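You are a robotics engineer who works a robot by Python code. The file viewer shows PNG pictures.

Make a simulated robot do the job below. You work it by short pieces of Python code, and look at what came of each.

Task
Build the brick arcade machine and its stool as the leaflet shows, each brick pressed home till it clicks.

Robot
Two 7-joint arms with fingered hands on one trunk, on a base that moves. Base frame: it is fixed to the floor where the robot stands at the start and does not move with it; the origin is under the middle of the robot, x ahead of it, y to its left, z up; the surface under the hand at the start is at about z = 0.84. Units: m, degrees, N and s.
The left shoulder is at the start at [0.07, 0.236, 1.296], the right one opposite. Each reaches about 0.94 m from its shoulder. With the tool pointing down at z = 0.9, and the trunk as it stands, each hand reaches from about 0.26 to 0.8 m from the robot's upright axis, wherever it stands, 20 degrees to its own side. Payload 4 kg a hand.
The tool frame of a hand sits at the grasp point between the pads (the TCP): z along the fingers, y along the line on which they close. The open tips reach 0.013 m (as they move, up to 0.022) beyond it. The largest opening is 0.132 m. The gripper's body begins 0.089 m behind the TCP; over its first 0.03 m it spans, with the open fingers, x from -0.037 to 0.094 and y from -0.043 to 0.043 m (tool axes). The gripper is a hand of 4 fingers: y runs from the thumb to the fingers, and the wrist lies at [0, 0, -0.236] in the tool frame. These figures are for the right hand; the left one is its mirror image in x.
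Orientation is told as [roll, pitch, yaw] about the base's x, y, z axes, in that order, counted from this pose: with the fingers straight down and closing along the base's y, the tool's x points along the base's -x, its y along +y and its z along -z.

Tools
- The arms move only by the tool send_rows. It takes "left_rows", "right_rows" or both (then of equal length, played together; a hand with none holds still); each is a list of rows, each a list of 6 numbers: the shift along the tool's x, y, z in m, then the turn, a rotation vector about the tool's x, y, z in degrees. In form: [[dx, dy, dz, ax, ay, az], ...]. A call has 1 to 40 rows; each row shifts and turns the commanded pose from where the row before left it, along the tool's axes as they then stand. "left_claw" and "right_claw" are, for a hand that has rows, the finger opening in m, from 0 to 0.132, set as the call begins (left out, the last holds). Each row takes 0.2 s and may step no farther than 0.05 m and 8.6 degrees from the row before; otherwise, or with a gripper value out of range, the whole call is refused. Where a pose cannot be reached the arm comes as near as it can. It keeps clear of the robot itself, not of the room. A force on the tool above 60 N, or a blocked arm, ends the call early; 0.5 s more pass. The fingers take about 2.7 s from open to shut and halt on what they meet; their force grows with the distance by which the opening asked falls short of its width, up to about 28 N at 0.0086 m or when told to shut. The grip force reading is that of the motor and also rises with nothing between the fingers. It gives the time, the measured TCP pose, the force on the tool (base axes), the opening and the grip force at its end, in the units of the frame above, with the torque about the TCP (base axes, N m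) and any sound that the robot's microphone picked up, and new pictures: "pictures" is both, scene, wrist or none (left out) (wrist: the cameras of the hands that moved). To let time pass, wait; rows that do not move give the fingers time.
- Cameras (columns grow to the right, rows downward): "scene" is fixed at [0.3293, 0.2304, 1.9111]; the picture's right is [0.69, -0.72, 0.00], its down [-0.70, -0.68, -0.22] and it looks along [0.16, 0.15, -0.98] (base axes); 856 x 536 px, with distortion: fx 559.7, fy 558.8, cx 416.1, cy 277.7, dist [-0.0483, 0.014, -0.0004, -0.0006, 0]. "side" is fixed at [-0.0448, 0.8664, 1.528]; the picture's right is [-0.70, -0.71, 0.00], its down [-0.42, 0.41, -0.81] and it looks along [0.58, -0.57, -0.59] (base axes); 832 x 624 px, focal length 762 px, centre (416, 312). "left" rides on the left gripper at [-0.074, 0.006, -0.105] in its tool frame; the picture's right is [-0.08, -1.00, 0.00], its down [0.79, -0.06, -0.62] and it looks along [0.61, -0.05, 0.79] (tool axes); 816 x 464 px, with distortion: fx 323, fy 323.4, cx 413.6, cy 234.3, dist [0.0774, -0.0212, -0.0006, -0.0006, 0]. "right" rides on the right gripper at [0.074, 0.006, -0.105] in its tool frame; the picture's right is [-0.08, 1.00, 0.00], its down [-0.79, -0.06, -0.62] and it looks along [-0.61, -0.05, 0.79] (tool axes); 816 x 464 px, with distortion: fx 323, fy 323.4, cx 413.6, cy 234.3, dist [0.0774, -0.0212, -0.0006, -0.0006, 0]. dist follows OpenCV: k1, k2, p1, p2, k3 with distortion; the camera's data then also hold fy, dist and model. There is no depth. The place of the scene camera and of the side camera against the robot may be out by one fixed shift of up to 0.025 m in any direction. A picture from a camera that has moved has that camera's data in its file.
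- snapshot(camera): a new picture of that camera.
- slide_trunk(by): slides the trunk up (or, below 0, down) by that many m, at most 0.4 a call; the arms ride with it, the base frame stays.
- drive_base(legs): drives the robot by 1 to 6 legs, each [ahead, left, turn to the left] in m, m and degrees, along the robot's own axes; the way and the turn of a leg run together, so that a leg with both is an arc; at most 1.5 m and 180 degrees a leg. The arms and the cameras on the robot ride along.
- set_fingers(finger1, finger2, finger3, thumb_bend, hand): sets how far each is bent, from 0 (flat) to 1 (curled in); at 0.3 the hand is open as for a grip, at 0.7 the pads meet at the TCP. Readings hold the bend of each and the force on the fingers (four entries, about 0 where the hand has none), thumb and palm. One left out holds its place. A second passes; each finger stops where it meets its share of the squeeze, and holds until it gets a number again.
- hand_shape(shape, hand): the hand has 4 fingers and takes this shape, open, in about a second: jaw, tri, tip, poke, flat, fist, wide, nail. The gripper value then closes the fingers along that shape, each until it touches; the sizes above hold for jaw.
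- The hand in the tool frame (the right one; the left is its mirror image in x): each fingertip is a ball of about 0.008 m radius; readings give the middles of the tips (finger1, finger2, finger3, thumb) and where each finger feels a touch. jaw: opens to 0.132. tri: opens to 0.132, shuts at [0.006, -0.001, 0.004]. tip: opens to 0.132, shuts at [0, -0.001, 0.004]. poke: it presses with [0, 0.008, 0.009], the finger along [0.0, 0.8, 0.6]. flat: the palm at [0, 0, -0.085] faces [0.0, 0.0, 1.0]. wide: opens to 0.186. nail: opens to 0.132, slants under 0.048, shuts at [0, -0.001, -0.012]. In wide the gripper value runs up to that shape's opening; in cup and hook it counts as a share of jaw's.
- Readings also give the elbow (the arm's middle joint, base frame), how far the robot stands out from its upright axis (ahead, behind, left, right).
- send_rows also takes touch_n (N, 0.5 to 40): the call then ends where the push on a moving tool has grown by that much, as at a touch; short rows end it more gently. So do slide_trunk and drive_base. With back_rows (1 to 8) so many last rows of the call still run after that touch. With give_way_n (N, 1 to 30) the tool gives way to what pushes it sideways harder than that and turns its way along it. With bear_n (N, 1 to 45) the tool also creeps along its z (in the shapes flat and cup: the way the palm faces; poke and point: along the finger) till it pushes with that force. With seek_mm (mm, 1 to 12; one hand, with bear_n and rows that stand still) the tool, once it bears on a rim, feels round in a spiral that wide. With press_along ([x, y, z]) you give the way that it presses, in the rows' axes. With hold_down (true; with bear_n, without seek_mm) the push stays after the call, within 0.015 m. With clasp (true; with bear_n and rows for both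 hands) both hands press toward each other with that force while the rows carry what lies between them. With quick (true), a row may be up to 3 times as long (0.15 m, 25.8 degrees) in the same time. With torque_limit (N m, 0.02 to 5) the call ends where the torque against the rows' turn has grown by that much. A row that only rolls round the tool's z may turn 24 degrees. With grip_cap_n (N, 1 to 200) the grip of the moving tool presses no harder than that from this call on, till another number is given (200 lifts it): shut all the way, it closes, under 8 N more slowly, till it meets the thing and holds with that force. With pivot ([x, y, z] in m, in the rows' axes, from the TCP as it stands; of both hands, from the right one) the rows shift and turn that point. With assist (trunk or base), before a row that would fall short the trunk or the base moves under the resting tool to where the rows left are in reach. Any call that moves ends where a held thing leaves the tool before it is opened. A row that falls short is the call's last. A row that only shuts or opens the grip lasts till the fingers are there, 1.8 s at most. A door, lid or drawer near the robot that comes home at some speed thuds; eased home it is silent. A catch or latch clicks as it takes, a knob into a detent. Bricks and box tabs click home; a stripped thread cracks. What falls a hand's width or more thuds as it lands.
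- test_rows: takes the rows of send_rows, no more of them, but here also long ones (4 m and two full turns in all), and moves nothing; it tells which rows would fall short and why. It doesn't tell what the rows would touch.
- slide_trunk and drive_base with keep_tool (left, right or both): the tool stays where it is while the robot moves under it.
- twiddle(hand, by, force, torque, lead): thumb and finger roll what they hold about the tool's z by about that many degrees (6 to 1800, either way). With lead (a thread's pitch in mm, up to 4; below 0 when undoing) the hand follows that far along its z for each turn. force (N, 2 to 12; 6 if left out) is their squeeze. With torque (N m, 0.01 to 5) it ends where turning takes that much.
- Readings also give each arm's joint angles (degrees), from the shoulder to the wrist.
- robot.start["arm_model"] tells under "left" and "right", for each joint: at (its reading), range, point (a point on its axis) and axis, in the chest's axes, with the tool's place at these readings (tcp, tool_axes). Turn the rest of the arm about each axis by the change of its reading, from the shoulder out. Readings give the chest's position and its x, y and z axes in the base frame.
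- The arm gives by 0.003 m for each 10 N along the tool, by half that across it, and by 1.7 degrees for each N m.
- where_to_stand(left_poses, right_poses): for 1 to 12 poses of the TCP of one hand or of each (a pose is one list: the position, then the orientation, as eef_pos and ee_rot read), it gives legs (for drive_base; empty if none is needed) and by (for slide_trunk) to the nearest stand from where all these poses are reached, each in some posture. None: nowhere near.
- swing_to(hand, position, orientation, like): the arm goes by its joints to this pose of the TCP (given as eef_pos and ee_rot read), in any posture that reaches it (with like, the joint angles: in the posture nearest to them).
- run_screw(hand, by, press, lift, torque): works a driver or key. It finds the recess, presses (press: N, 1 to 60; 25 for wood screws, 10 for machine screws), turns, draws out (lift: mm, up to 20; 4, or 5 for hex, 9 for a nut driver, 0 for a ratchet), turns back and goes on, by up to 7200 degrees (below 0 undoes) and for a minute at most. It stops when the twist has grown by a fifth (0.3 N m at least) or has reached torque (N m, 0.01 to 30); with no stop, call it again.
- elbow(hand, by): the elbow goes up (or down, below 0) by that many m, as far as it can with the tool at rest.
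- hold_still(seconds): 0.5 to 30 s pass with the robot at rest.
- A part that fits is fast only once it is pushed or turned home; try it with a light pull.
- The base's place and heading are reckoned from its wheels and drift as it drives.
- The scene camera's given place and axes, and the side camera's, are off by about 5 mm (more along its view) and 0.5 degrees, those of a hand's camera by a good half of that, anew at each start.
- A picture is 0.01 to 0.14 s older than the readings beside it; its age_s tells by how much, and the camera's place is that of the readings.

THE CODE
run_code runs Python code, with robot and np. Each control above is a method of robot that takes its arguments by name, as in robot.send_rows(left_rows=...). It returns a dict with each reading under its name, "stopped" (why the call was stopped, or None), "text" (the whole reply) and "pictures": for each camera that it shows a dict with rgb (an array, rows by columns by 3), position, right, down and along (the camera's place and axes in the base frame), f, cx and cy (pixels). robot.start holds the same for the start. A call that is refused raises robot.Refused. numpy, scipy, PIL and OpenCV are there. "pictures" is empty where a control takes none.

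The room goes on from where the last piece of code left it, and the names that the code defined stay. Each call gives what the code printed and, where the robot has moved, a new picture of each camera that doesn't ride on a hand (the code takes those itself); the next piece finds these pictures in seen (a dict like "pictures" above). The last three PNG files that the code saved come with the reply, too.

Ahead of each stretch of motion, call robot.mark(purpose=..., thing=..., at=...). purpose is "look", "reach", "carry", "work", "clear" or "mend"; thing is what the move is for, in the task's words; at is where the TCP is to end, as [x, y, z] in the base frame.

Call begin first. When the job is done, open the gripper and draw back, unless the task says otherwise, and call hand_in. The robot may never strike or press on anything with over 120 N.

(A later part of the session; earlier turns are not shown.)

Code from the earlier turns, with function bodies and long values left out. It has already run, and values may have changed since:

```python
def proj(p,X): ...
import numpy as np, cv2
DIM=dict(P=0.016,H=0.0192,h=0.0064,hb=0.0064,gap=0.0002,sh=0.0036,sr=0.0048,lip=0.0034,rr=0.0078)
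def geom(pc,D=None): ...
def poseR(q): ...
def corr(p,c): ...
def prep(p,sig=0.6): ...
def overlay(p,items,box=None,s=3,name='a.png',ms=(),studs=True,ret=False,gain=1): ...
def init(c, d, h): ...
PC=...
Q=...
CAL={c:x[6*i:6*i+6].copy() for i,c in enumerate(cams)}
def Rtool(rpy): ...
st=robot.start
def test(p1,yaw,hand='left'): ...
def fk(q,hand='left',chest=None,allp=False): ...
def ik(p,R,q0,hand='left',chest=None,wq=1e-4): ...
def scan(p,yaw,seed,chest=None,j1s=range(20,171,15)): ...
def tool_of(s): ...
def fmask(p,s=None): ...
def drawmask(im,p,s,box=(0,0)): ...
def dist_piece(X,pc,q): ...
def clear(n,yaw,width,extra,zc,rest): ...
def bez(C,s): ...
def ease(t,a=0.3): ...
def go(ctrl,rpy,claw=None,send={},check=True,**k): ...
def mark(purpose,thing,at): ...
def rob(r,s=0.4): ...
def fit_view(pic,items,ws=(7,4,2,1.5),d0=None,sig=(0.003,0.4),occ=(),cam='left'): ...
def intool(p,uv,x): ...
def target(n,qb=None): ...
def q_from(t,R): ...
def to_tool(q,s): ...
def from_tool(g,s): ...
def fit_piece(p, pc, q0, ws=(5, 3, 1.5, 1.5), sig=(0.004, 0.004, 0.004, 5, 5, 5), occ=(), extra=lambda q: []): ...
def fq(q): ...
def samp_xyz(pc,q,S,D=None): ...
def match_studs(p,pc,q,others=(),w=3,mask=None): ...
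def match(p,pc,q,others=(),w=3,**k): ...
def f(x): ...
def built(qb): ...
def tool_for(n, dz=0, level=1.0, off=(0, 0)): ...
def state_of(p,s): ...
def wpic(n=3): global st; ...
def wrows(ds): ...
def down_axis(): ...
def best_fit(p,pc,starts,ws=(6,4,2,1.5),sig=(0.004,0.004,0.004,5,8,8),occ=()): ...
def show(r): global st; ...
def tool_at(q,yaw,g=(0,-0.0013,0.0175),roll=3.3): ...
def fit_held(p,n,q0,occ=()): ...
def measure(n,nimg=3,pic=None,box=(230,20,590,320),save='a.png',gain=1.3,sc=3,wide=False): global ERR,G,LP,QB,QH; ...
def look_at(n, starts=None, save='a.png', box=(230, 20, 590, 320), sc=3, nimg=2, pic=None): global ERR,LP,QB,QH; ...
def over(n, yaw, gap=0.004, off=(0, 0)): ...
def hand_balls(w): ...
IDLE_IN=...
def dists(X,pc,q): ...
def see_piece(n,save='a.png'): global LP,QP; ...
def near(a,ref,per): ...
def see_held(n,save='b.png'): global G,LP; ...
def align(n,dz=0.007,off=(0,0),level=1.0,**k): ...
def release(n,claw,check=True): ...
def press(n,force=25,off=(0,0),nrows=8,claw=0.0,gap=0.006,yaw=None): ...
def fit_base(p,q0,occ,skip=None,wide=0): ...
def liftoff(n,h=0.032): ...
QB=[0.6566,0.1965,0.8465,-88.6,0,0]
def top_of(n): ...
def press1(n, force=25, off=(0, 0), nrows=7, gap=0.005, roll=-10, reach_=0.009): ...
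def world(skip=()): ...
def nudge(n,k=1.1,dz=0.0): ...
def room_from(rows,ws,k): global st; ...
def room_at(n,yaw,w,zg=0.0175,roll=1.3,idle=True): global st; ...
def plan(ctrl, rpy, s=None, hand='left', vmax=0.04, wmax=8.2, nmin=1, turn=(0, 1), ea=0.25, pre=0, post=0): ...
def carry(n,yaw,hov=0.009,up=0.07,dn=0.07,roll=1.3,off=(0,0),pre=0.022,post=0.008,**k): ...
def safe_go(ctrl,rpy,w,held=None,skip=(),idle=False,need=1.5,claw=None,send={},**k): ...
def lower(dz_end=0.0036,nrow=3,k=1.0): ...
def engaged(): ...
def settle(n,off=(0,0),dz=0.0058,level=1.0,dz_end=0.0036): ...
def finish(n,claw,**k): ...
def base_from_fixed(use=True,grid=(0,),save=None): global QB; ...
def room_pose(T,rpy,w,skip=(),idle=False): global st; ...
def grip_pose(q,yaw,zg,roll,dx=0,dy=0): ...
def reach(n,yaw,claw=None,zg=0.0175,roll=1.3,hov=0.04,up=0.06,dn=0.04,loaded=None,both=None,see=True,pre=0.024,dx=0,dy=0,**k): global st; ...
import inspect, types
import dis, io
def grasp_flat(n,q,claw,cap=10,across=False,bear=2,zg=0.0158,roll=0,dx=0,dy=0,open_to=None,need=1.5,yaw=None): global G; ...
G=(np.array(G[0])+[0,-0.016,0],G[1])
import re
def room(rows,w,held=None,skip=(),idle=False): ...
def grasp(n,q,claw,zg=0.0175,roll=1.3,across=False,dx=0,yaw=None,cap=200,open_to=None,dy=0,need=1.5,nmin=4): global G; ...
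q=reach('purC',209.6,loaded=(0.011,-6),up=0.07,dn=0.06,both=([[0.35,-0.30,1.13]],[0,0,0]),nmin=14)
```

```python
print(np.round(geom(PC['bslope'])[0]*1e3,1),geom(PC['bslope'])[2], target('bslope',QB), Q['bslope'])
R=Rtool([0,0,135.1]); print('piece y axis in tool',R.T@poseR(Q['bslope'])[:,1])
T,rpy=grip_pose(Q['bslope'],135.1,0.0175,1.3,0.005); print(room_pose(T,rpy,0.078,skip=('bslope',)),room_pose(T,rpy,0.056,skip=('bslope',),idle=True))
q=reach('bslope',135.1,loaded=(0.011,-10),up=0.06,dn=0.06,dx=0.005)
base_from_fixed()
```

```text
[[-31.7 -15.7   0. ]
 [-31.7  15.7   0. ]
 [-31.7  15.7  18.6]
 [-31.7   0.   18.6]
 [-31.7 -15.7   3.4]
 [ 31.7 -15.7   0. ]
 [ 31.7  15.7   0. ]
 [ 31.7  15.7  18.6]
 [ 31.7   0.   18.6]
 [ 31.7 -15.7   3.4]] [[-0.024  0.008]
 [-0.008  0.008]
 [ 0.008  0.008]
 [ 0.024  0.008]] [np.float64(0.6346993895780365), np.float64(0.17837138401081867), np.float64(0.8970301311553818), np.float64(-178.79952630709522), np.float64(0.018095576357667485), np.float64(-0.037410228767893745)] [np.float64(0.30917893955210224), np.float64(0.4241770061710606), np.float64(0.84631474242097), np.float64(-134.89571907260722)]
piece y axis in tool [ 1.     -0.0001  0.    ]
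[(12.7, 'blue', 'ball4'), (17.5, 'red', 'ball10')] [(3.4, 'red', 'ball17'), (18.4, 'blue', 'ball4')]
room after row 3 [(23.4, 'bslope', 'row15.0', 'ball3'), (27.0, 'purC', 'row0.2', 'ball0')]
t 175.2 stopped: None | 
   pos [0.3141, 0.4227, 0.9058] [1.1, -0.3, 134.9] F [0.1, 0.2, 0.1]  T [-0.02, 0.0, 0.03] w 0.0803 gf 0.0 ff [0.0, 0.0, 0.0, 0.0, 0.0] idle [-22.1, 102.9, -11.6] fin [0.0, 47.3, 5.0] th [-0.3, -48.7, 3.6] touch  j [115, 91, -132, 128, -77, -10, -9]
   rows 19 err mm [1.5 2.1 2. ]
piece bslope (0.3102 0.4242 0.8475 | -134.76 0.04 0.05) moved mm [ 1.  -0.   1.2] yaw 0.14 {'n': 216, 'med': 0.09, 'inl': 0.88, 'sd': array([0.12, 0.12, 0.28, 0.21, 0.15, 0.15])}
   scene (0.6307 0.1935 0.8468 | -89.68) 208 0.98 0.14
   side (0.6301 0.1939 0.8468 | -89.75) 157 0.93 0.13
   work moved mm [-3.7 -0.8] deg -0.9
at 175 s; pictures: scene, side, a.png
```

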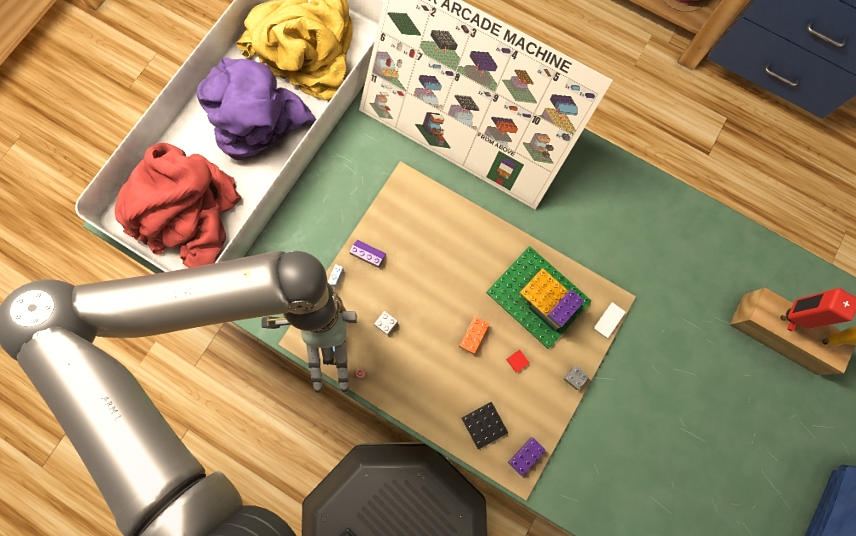

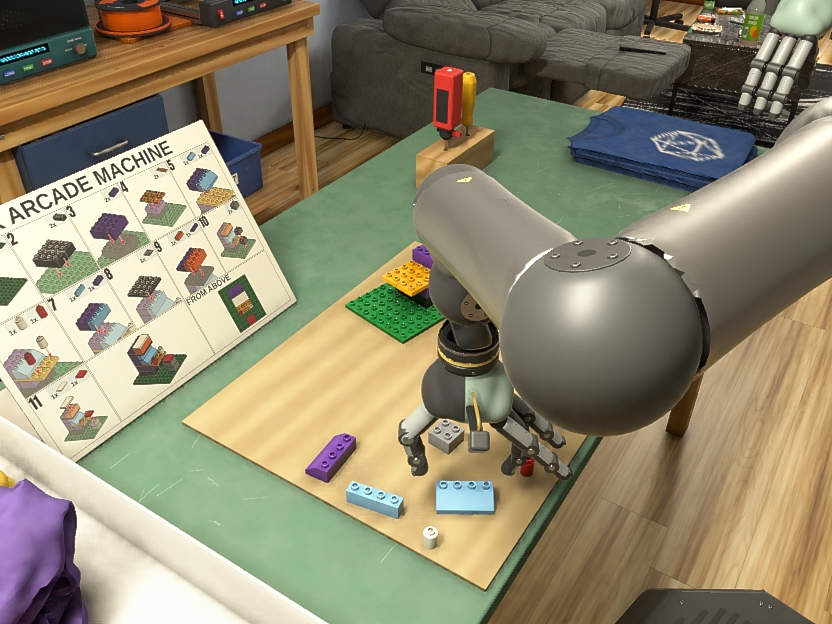

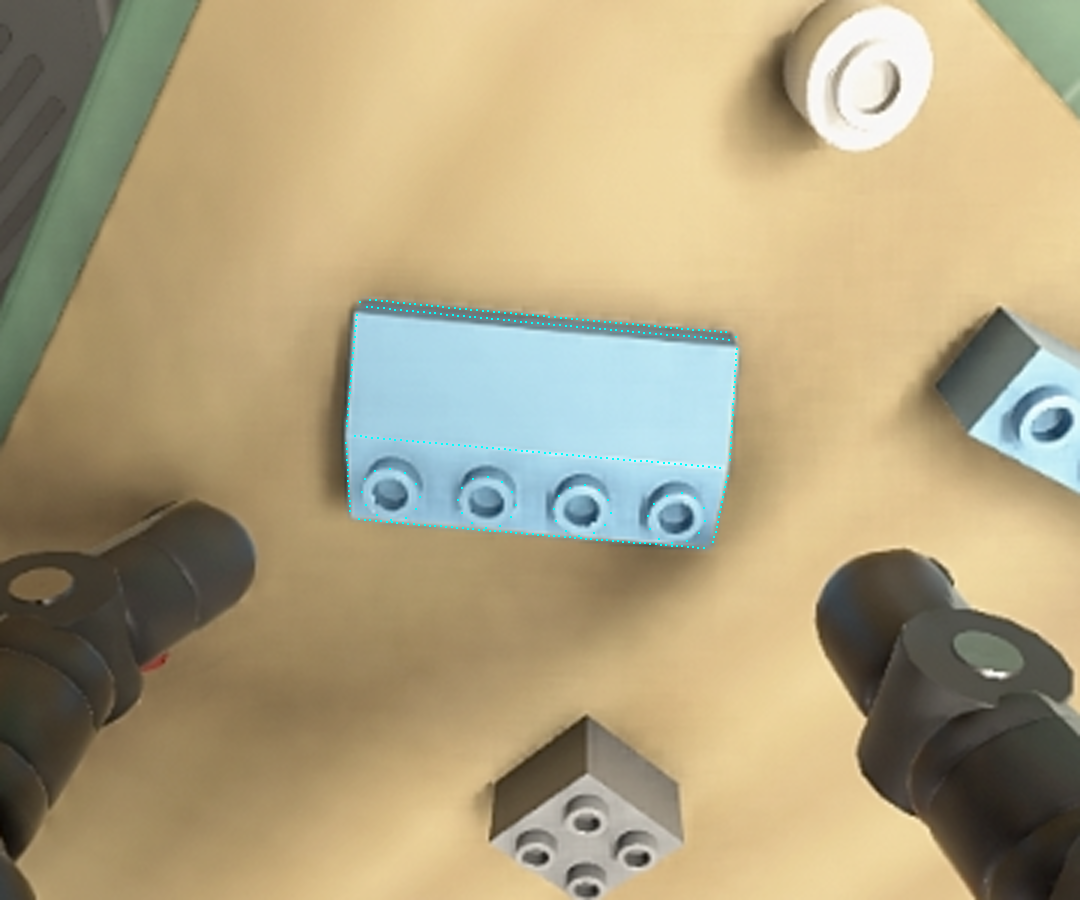

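```python
for dx in (0.005,0.004,0.003):
    T,rpy=grip_pose(q,135.2,0.0175,1.3,dx); R=Rtool(rpy)
    print(dx,np.round(R.T@(np.array(Q['red'][:3])-T)*1e3,1),room_pose(T,rpy,0.056,skip=('bslope',),idle=True))
print(IDLE_IN)
p=dict(robot.snapshot(camera='scene')['pictures']['scene']); prep(p); p=corr(p,CAL['scene'])
u=proj(p,np.array(Q['red'][:3])).astype(int); overlay(p,[(PC['red'],Q['red']),(PC['greyA'],Q['greyA'])],(u[0]-50,u[1]-70,u[0]+50,u[1]+30),8,'a.png')
```

```text
0.005 [41.8 75.9 20.4] [(2.5, 'red', 'ball17'), (18.6, 'blue', 'ball4')]
0.004 [42.8 75.9 20.4] [(3.5, 'red', 'ball17'), (18.2, 'blue', 'ball4')]
0.003 [43.8 75.9 20.4] [(4.5, 'red', 'ball17'), (17.8, 'blue', 'ball4')]
[((-0.023, 0.077, 0.0045), 0.0085), ((-0.023, 0.09, -0.002), 0.0085), ((-0.023, 0.073, -0.018), 0.011), ((0.023, 0.077, 0.0045), 0.0085), ((0.023, 0.09, -0.002), 0.0085), ((0.023, 0.073, -0.018), 0.011)]
at 175 s; pictures: a.png
```

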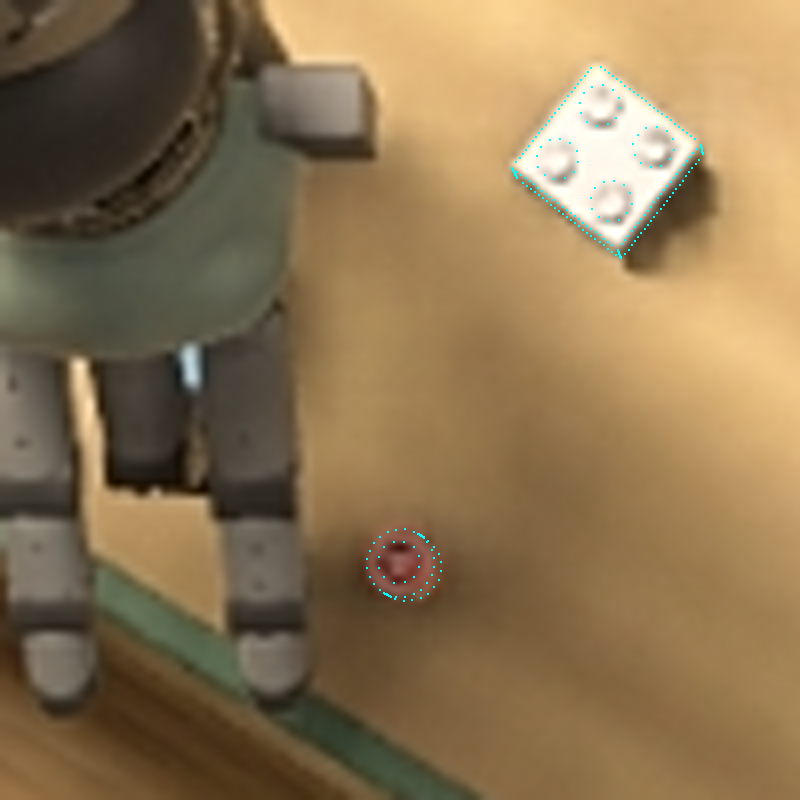

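```python
grasp('bslope',q,0.042,dx=0.003)
```

```text
room [(11.6, 'blue', 'row4.0', 'ball4'), (18.2, 'red', 'row4.0', 'ball9')]
t 176.5 stopped: None | 
   pos [0.3117, 0.4225, 0.8639] [1.3, 0.3, 135.2] F [0.5, -1.0, -0.6]  T [0.01, -0.02, -0.02] w 0.0803 gf 0.1 ff [0.0, 0.1, 0.0, 0.1, 0.1] idle [-22.1, 102.9, -11.6] fin [0.0, 47.3, 5.0] th [-0.3, -48.7, 3.6] touch  j [109, 89, -136, 125, -68, -13, -12]
   rows 4 err mm [-0.6  0.5 -1.1]
t 178.0 stopped: None | 
   pos [0.312, 0.4221, 0.864] [1.3, 0.3, 135.2] F [0.3, 0.9, -0.3] [-0.16, -0.04, 0.13] T [0.0, 0.02, 0.01] w 0.0568 gf 28.0 ff [0.0, 26.7, 0.0, 0.0, 26.8] idle [-22.7, 90.7, -3.8] fin [-0.4, 34.3, 5.6] th [0.4, -39.4, 2.6] touch [None, [0.3, 30.9, 4.9], None, [0.1, -33.2, 3.3]] j [109, 88, -136, 125, -68, -13, -11]
held (0.3101 0.4263 0.8480 | -134.80 1.45 1.32) {'n': 234, 'med': 0.13, 'inl': 0.94, 'sd': array([0.14, 0.14, 0.2 , 0.44, 0.51, 0.55])} in tool [-4.3 -1.7 16. ]
at 178 s; pictures: scene, side, b.png
```

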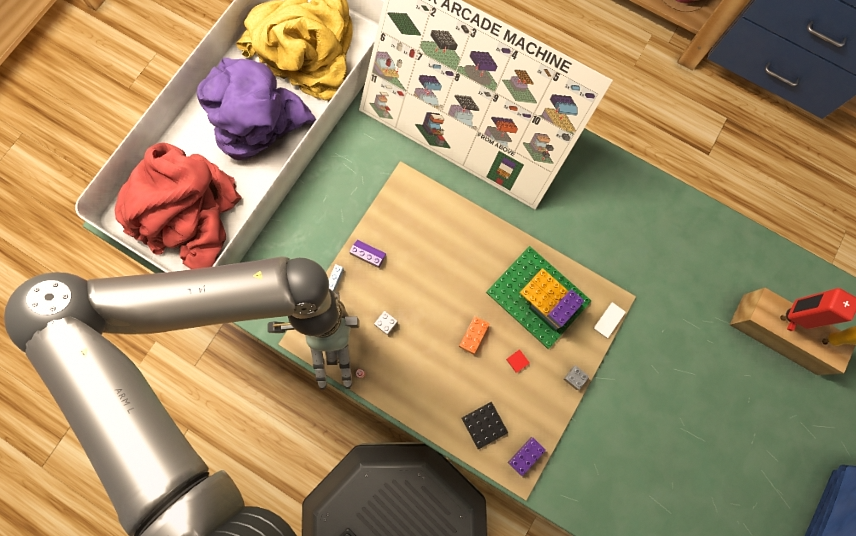

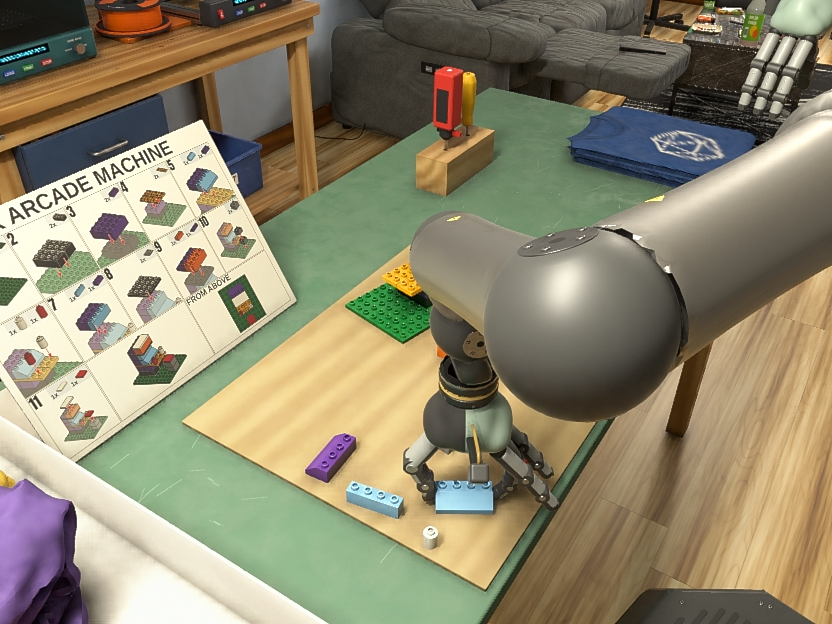

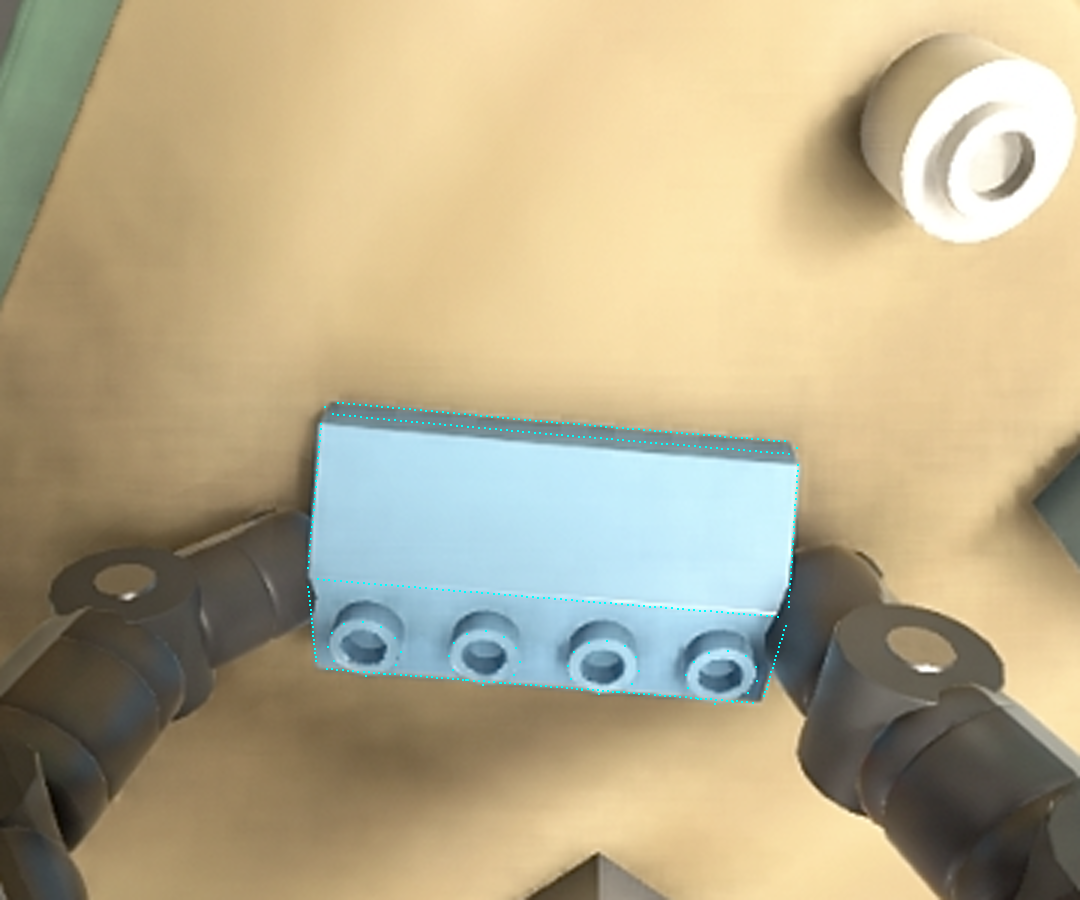

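```python
def pseudo(f_):
    s=io.StringIO(); dis.dis(f_,file=s,depth=0)
    L=[l for l in s.getvalue().split('\n') if re.search(r'LOAD_|STORE_|BINARY_OP|CALL|BUILD|COMPARE|RETURN|JUMP',l)]
    print(' '.join((re.search(r'\((.*)\)\s*$',l).group(1) if '(' in l else l.split()[-2] if l.split()[-1].isdigit() else l.split()[-1]) + ('=' if 'STORE' in l else '') for l in L).replace(' + NULL|self','').replace(' + NULL',''))
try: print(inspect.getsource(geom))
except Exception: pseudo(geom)
pseudo(fit_held); pseudo(fit_piece)
```

```text
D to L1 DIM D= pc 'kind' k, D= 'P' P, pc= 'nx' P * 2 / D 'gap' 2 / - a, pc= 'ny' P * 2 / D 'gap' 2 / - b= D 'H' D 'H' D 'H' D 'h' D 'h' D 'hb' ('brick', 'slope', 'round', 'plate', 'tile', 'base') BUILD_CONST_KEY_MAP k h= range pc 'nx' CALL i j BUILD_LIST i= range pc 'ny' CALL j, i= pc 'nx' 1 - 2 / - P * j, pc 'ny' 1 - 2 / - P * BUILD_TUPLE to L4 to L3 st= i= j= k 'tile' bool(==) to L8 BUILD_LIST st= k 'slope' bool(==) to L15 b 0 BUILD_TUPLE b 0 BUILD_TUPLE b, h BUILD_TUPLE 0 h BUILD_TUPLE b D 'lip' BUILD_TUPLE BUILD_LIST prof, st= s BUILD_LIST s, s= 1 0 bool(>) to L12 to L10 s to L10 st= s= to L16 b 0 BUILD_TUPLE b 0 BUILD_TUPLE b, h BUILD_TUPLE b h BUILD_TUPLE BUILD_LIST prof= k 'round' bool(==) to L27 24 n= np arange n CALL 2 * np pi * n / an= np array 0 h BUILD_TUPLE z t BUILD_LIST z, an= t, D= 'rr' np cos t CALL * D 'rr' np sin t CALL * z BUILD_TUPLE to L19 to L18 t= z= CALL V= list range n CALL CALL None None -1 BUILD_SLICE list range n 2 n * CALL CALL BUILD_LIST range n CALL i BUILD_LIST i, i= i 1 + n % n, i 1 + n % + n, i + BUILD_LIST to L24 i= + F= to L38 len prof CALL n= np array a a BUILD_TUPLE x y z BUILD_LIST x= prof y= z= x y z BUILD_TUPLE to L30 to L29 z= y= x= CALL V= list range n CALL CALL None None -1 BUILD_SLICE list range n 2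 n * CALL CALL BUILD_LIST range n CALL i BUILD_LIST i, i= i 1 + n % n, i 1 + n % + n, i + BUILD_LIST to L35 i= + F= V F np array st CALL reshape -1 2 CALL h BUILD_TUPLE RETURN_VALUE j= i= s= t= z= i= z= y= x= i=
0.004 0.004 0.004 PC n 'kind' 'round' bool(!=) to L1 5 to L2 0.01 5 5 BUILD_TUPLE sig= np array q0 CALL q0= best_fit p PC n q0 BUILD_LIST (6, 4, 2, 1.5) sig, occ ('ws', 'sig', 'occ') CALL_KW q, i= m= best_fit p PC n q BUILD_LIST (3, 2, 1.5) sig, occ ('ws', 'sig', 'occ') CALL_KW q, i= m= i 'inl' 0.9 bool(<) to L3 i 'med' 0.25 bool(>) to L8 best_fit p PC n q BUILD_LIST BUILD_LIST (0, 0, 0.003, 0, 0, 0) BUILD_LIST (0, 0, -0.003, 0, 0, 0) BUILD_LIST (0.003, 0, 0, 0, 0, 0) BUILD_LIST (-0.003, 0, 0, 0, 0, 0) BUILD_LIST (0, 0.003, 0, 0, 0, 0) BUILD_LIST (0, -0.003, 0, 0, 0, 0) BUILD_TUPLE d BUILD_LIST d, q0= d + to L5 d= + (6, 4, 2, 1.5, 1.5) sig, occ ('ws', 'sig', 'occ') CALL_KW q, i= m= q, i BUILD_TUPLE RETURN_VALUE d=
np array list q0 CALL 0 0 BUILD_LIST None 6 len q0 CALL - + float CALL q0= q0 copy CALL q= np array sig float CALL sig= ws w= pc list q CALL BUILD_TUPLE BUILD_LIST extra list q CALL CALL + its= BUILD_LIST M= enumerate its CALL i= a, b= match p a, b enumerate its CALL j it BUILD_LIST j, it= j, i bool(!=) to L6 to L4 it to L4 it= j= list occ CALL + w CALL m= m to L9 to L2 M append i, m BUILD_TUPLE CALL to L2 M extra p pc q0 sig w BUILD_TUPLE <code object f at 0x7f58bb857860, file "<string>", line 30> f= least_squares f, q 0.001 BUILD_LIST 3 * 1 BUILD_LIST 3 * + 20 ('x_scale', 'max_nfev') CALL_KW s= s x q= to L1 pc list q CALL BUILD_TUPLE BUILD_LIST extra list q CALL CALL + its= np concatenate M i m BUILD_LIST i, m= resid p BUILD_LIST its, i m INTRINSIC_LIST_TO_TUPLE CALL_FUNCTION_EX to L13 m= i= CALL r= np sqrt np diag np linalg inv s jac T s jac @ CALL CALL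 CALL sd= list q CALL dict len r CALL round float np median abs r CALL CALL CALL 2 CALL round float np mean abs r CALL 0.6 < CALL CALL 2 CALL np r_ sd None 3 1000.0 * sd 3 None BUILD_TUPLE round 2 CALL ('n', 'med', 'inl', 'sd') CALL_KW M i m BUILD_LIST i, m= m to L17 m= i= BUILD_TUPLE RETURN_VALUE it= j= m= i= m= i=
at 178 s; pictures: none, as the robot has not moved
```

```python
print(DIM)
p=wpic(3); p=LP if p is None else p
p=dict(LP); prep(p); p=corr(p,CAL['left'])
q0=from_tool(G,st); lip0=DIM['lip']
for lip in (0.0034,0.0045,0.0055,0.006,0.0065,0.007):
    DIM['lip']=lip
    qf,i=fit_held(p,'bslope',q0); print(lip,fq(qf),i, np.round(to_tool(qf,st)[0]*1e3,1))
DIM['lip']=lip0
```

```text
{'P': 0.016, 'H': np.float64(0.018624441894899847), 'h': np.float64(0.005936188931700198), 'hb': np.float64(0.005936188931700198), 'gap': np.float64(0.0005181574231798911), 'sh': 0.004, 'sr': 0.0048, 'lip': 0.0034, 'rr': 0.0078, 'ri': np.float64(0.00292759137325717), 'ro': np.float64(0.004546949770618874), 'sv': np.float64(0.003959169441821207)}
0.0034 (0.3101 0.4263 0.8480 | -134.80 1.45 1.32) {'n': 234, 'med': 0.13, 'inl': 0.94, 'sd': array([0.14, 0.14, 0.2 , 0.44, 0.51, 0.55])} [-4.3 -1.7 16. ]
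0.0045 (0.3102 0.4262 0.8478 | -134.87 1.31 1.27) {'n': 220, 'med': 0.11, 'inl': 0.95, 'sd': array([0.13, 0.12, 0.18, 0.43, 0.5 , 0.53])} [-4.2 -1.7 16.2]
0.0055 (0.3105 0.4259 0.8473 | -134.76 1.54 1.51) {'n': 257, 'med': 0.25, 'inl': 0.95, 'sd': array([0.14, 0.13, 0.18, 0.41, 0.51, 0.54])} [-3.8 -1.7 16.7]
0.006 (0.3104 0.4260 0.8474 | -134.87 1.19 1.23) {'n': 256, 'med': 0.15, 'inl': 0.97, 'sd': array([0.14, 0.12, 0.17, 0.34, 0.47, 0.51])} [-3.9 -1.7 16.5]
0.0065 (0.3103 0.4260 0.8476 | -134.90 0.62 0.66) {'n': 257, 'med': 0.14, 'inl': 0.93, 'sd': array([0.16, 0.13, 0.2 , 0.34, 0.49, 0.51])} [-3.9 -1.6 16.4]
0.007 (0.3102 0.4259 0.8478 | -135.17 -0.44 0.25) {'n': 261, 'med': 0.18, 'inl': 0.82, 'sd': array([0.19, 0.13, 0.22, 0.36, 0.51, 0.54])} [-4.  -1.5 16.2]
at 178 s; pictures: none, as the robot has not moved
```

```python
DIM['lip']=0.0062; see_held('bslope',None)
carry('bslope',90.3,hov=0.009,up=0.09,dn=0.07,off=(0,0.005),pre=0.03)
```

```text
held (0.3104 0.4260 0.8475 | -134.87 1.01 1.00) {'n': 257, 'med': 0.13, 'inl': 0.98, 'sd': array([0.15, 0.12, 0.18, 0.33, 0.47, 0.5 ])} in tool [-3.9 -1.7 16.5]
room [(4.3, 'yelA', 'row17.0', 'ball22'), (4.3, 'yelB', 'row17.0', 'ball28')]
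t 182.3 stopped: None | 
   pos [0.631, 0.177, 0.9252] [1.4, 0.2, 90.7] F [0.0, 0.2, 0.9]  T [0.01, 0.02, 0.0] w 0.0565 gf 28.0 ff [0.1, 26.3, 0.0, 0.1, 26.4] idle [-23.0, 80.2, 3.0] fin [-0.4, 34.3, 5.6] th [0.4, -39.4, 2.6] touch [None, [0.5, 31.2, 5.1], None, [-0.4, -32.9, 3.6]] j [98, 20, -119, 69, -68, 18, -39]
   rows 17 err mm [ 0.5 -1.7  1.3]
base (0.6315 0.1937 0.8485 | -89.90 -0.20 -0.06) n1060 med0.12 inl1.00 | held n258 med0.15 inl0.97 sd [0.09, 0.14, 0.16, 0.34, 0.4, 0.49]
>> held-target mm [0.85 4.08 9.96] yaw 0.64 tilt [0.69 0.13] | in tool mm [-3.8 -1.8 16.7]
at 182 s; pictures: scene, side, a.png
```

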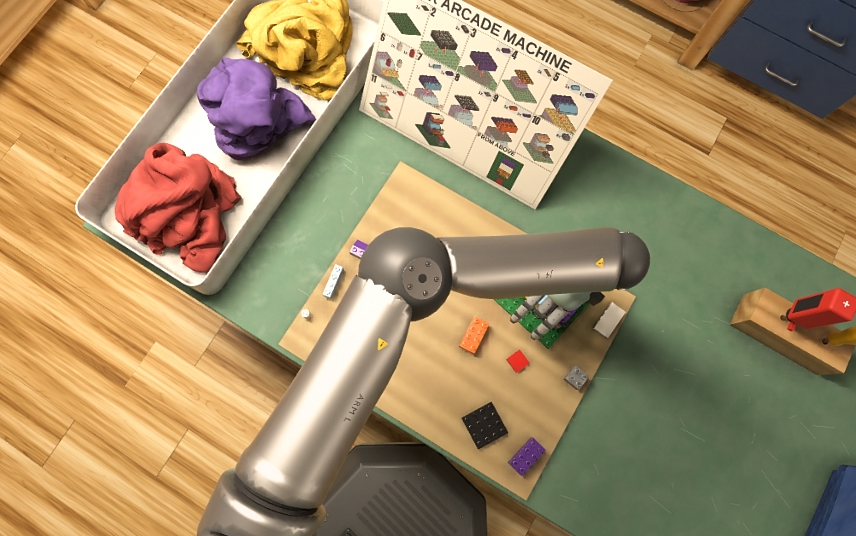

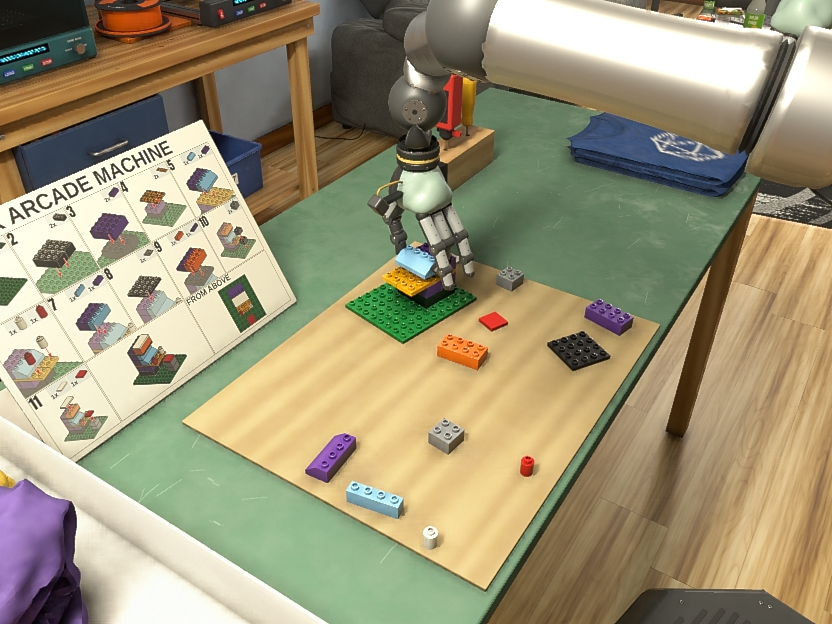

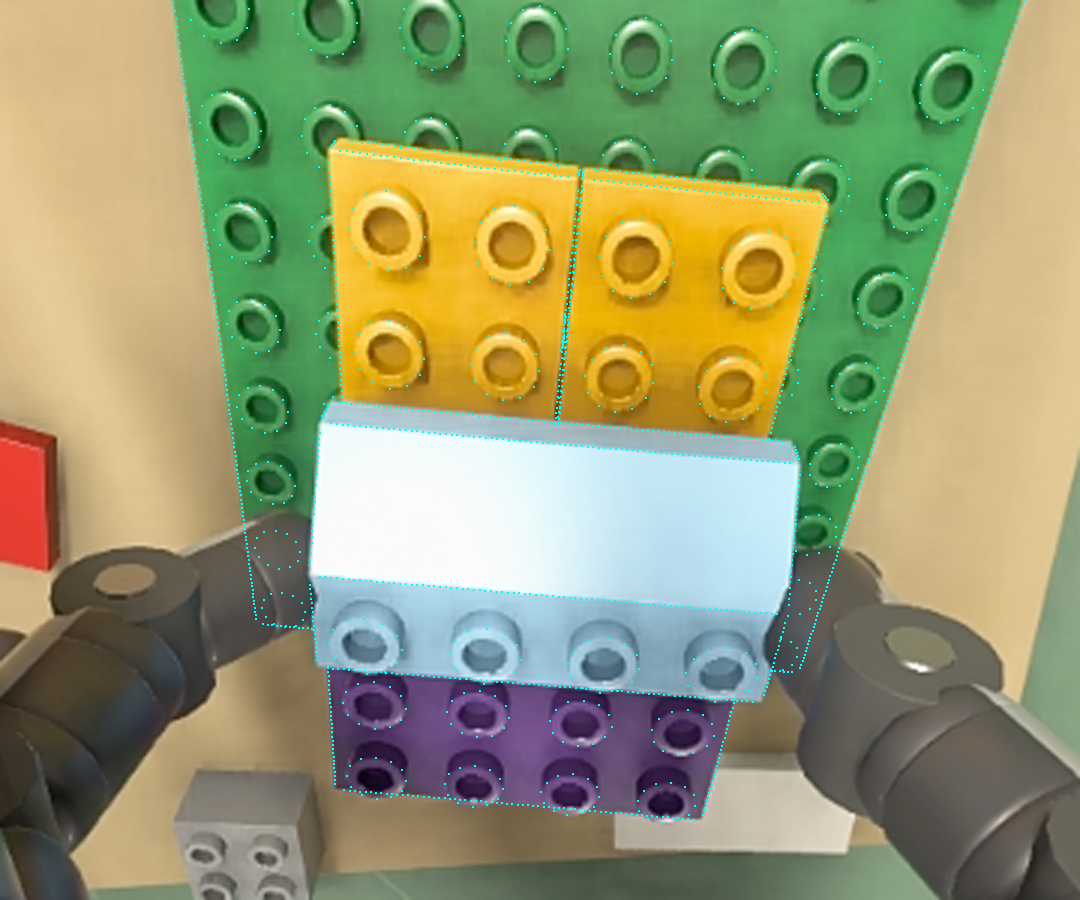

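```python
settle('bslope',off=(0,0.0004),level=0.6)
if not engaged() and ERR[2]<0.0052 and st['left_ft_force'][2]<3: nudge('bslope',k=0.9,dz=min(0,0.0033-ERR[2]))
print(engaged())
```

```text
t 183.1 stopped: None | 
   pos [0.6309, 0.1758, 0.9197] [1.5, 0.1, 90.0] F [-0.2, 0.0, 0.1]  T [0.02, 0.03, 0.01] w 0.0565 gf 27.8 ff [0.0, 26.3, 0.0, 0.0, 26.2] idle [-23.0, 80.2, 3.0] fin [-0.4, 34.3, 5.6] th [0.4, -39.4, 2.6] touch [None, [-0.3, 31.3, 4.9], None, [-0.6, -33.1, 2.9]] j [97, 19, -120, 68, -68, 17, -40]
   rows 3 err mm [ 0.8  1.1 -2.7]
base (0.6323 0.1930 0.8483 | -89.86 -0.16 -0.04) n1028 med0.13 inl1.00 | held n258 med0.14 inl0.97 sd [0.09, 0.14, 0.16, 0.33, 0.4, 0.49]
>> held-target mm [0.46 1.07 5.36] yaw 0.05 tilt [0.78 0.26] | in tool mm [-3.8 -1.8 16.7]
t 184.0 stopped: None | 
   pos [0.6308, 0.1731, 0.9188] [1.4, 0.1, 90.0] F [0.9, 0.6, 1.1]  T [-0.03, -0.01, -0.05] w 0.0564 gf 27.8 ff [0.1, 26.2, 0.0, 0.0, 26.9] idle [-23.0, 80.2, 3.0] fin [-0.4, 34.3, 5.6] th [0.4, -39.4, 2.6] touch [None, [0.4, 31.5, 4.8], None, [-0.3, -32.5, 2.7]] j [97, 19, -120, 68, -68, 17, -39]
base (0.6320 0.1923 0.8459 | -89.89 -0.17 -0.04) n1039 med0.13 inl1.00 | held n259 med0.15 inl0.97 sd [0.09, 0.14, 0.16, 0.33, 0.4, 0.49]
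>> held-target mm [-0.01  0.05  3.92] yaw 0.11 tilt [0.83 0.11] | in tool mm [-3.8 -1.8 16.6]
engaged True
True
at 184 s; pictures: scene, side, a.png
```

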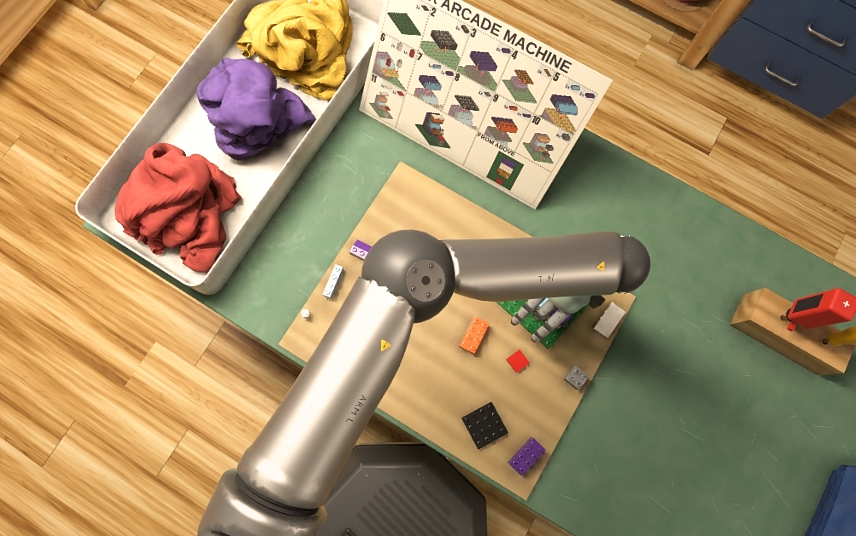

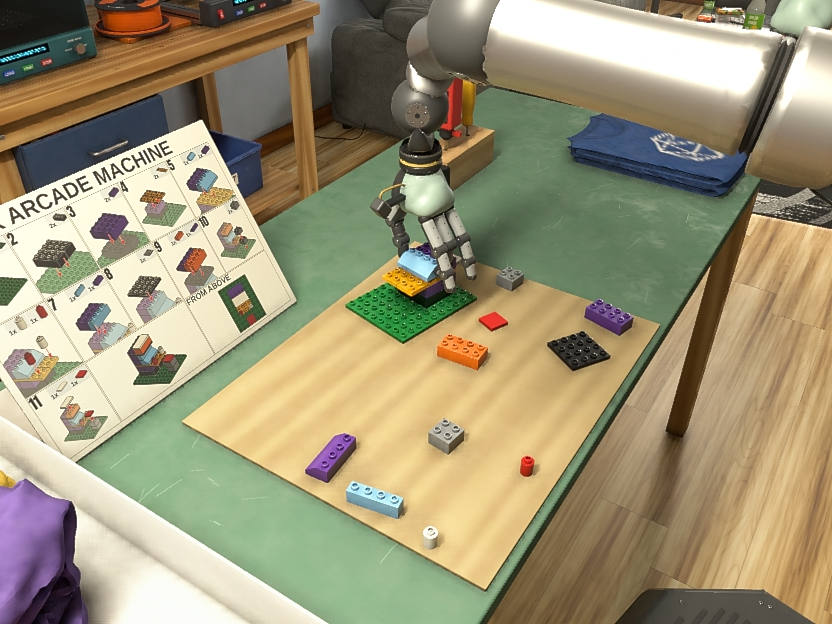

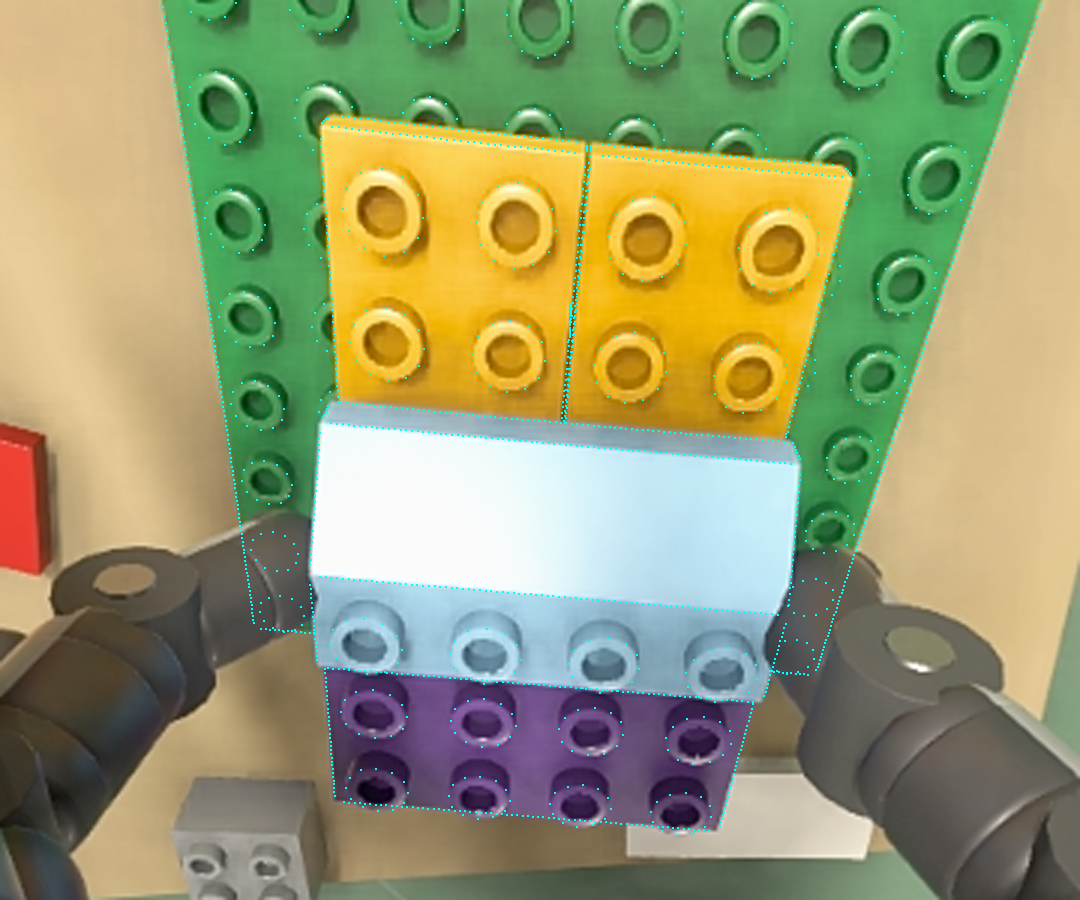

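```python
finish('bslope',0.078,off=(0,0.006))
```

```text
t 185.7 stopped: None | 
   pos [0.6304, 0.173, 0.9184] [1.4, 0.1, 89.9] F [-0.1, 0.1, -0.1] [0.28, 0.07, 0.41] T [-0.01, -0.01, 0.02] w 0.0784 gf 0.0 ff [0.1, 0.0, 0.1, 0.1, 0.1] idle [-22.6, 98.8, -9.6] fin [0.0, 46.7, 5.1] th [0.3, -49.4, 2.7] touch  j [97, 19, -120, 68, -68, 17, -39]
base (0.6318 0.1924 0.8459 | -89.87 -0.17 -0.03) n1130 med0.13 inl0.99 | piece n290 med0.15 inl0.97 sd [0.07, 0.13, 0.13, 0.32, 0.38, 0.46]
>> piece-target mm [-0.01  0.07  3.77] ang [ 0.    1.07 -0.13] in tool [-3.9 -2.1 16.4]
room [(5.7, 'bslope', 'row0.2', 'ball3'), (9.9, 'yelA', 'row0.2', 'ball3')]
t 187.3 stopped: None | 
   pos [0.6766, 0.172, 0.9502] [-10.2, 0.1, 89.8] F [0.2, 0.1, 0.8]  T [0.03, -0.01, 0.0] w 0.0783 gf 0.1 ff [0.1, 0.1, 0.0, 0.1, 0.1] idle [-23.3, 97.0, -8.9] fin [0.0, 46.7, 5.1] th [0.3, -49.4, 2.7] touch  j [101, 22, -118, 73, -64, 8, -37]
   rows 6 err mm [-0.3  1.3 -1.2]
t 189.2 stopped: None | 
   pos [0.6749, 0.1718, 0.9379] [-8.8, 0.1, 89.8] F [0.2, 1.8, 23.5] [-0.15, 1.37, 14.42] T [0.1, 1.0, -0.08] w 0.0753 gf 0.1 ff [0.1, 25.5, 0.0, 0.1, 0.1] idle [-22.1, 103.7, -12.5] fin [0.0, 43.7, 4.0] th [0.3, -49.4, 2.7] touch [None, [-3.2, 46.1, 13.2], None, None] j [99, 20, -118, 70, -63, 10, -39]
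base (0.6310 0.1943 0.8466 | -89.90 -0.12 0.01) n977 med0.11 inl0.99 | piece n187 med0.15 inl0.98 sd [0.14, 0.17, 0.3, 0.35, 0.57, 0.62]
>> piece-target mm [0.07 0.16 0.59] ang [ 0.08  2.12 -0.3 ] in tool [-5.4 49.9 31.9]
click False
['blackB', 'blackA', 'purB', 'purA', 'yelA', 'yelB', 'purC']
at 189 s; pictures: scene, side, b.png, a.png
```

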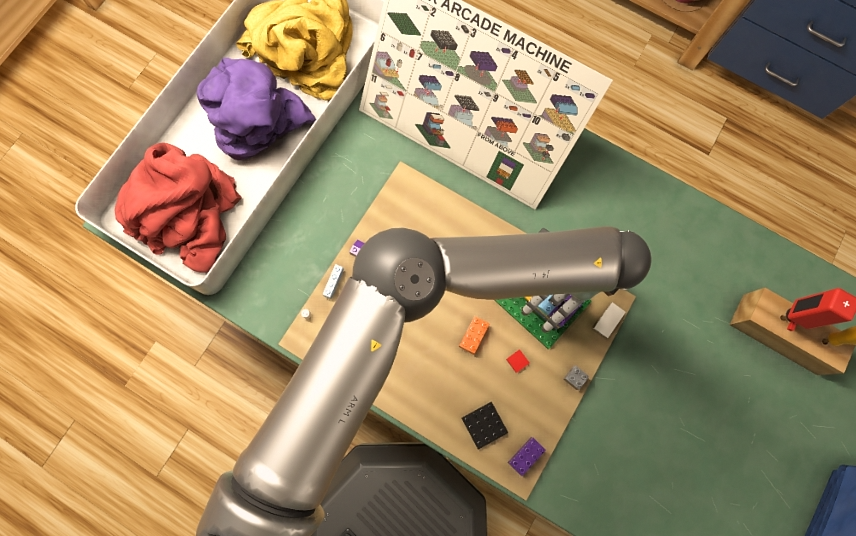

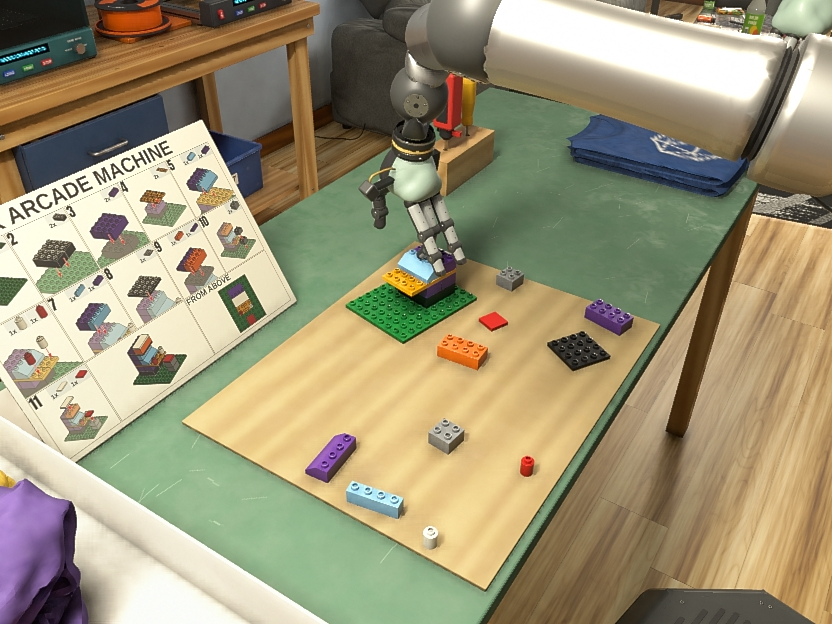

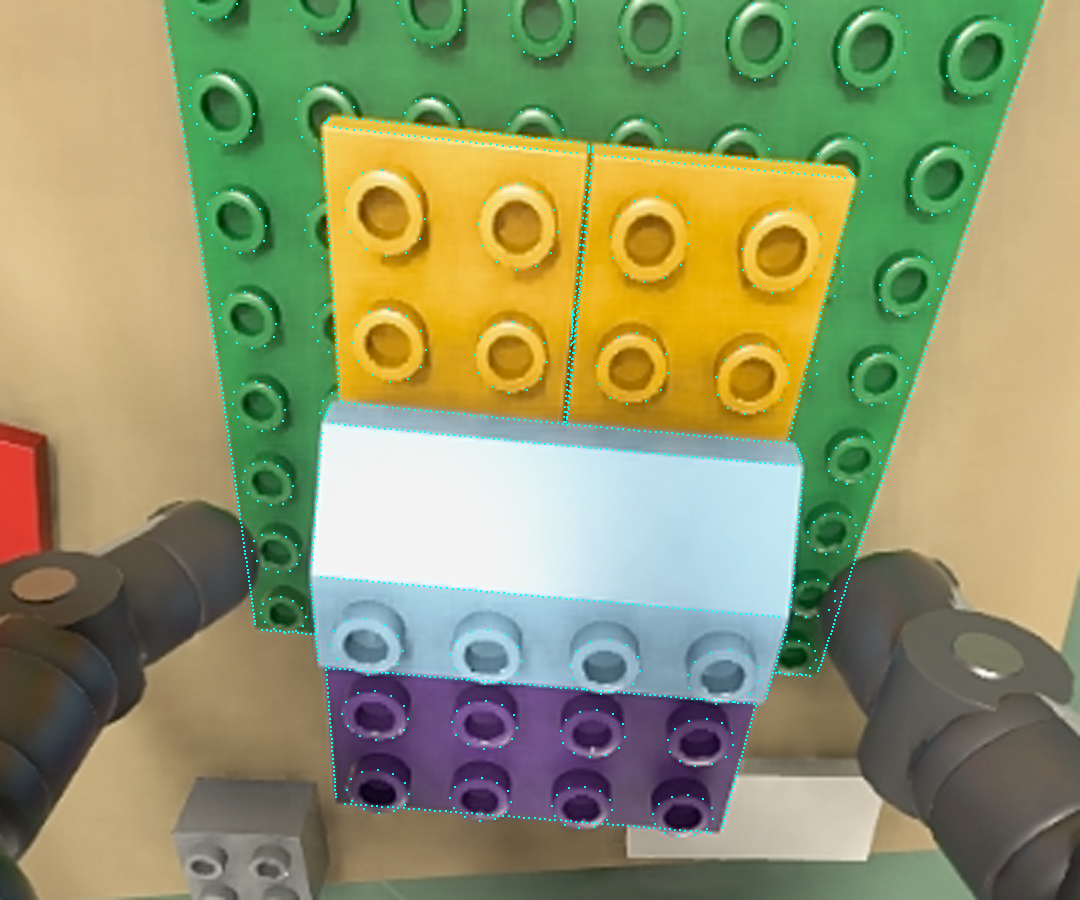

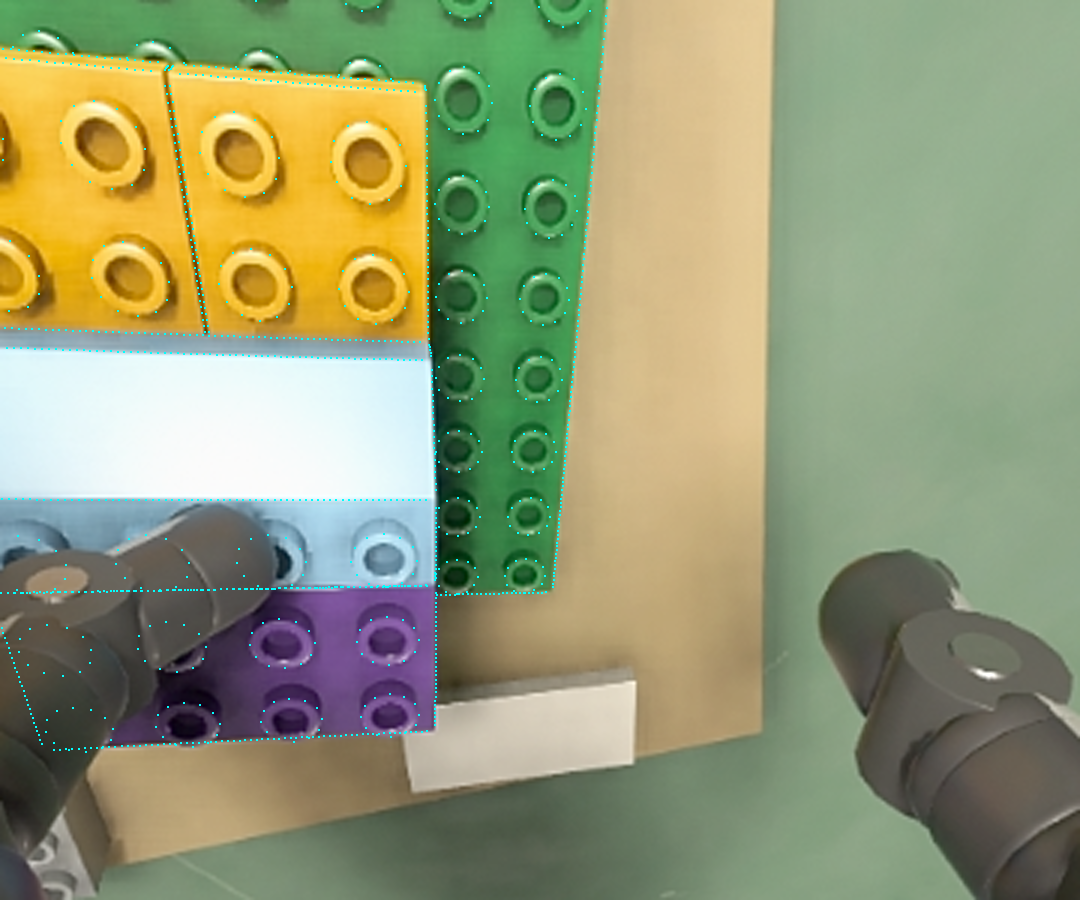

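```python
r=show(robot.send_rows(left_rows=[[0]*6]*4,bear_n=36,press_along=down_axis()))
look_at('bslope')
```

```text
t 190.5 stopped: None | heard: click
   pos [0.676, 0.1725, 0.9375] [-8.4, 0.0, 89.6] F [1.1, 4.7, 35.3] [1.1, 3.88, 32.74] T [0.14, 1.52, -0.24] w 0.0757 gf 0.1 ff [0.0, 37.9, 0.1, 0.0, 0.1] idle [-22.1, 103.7, -12.5] fin [0.1, 45.1, 4.8] th [0.3, -49.4, 2.7] touch [None, [-0.8, 46.7, 12.1], None, None] j [98, 20, -118, 68, -64, 10, -40]
base (0.6313 0.1944 0.8475 | -89.89 -0.06 0.02) n982 med0.11 inl0.98 | piece n179 med0.11 inl0.99 sd [0.17, 0.17, 0.37, 0.35, 0.61, 0.66]
>> piece-target mm [0.09 0.19 0.34] ang [ 0.14  1.53 -0.42] in tool [-5.2 50.3 31.8]
at 191 s; pictures: scene, side, a.png
```

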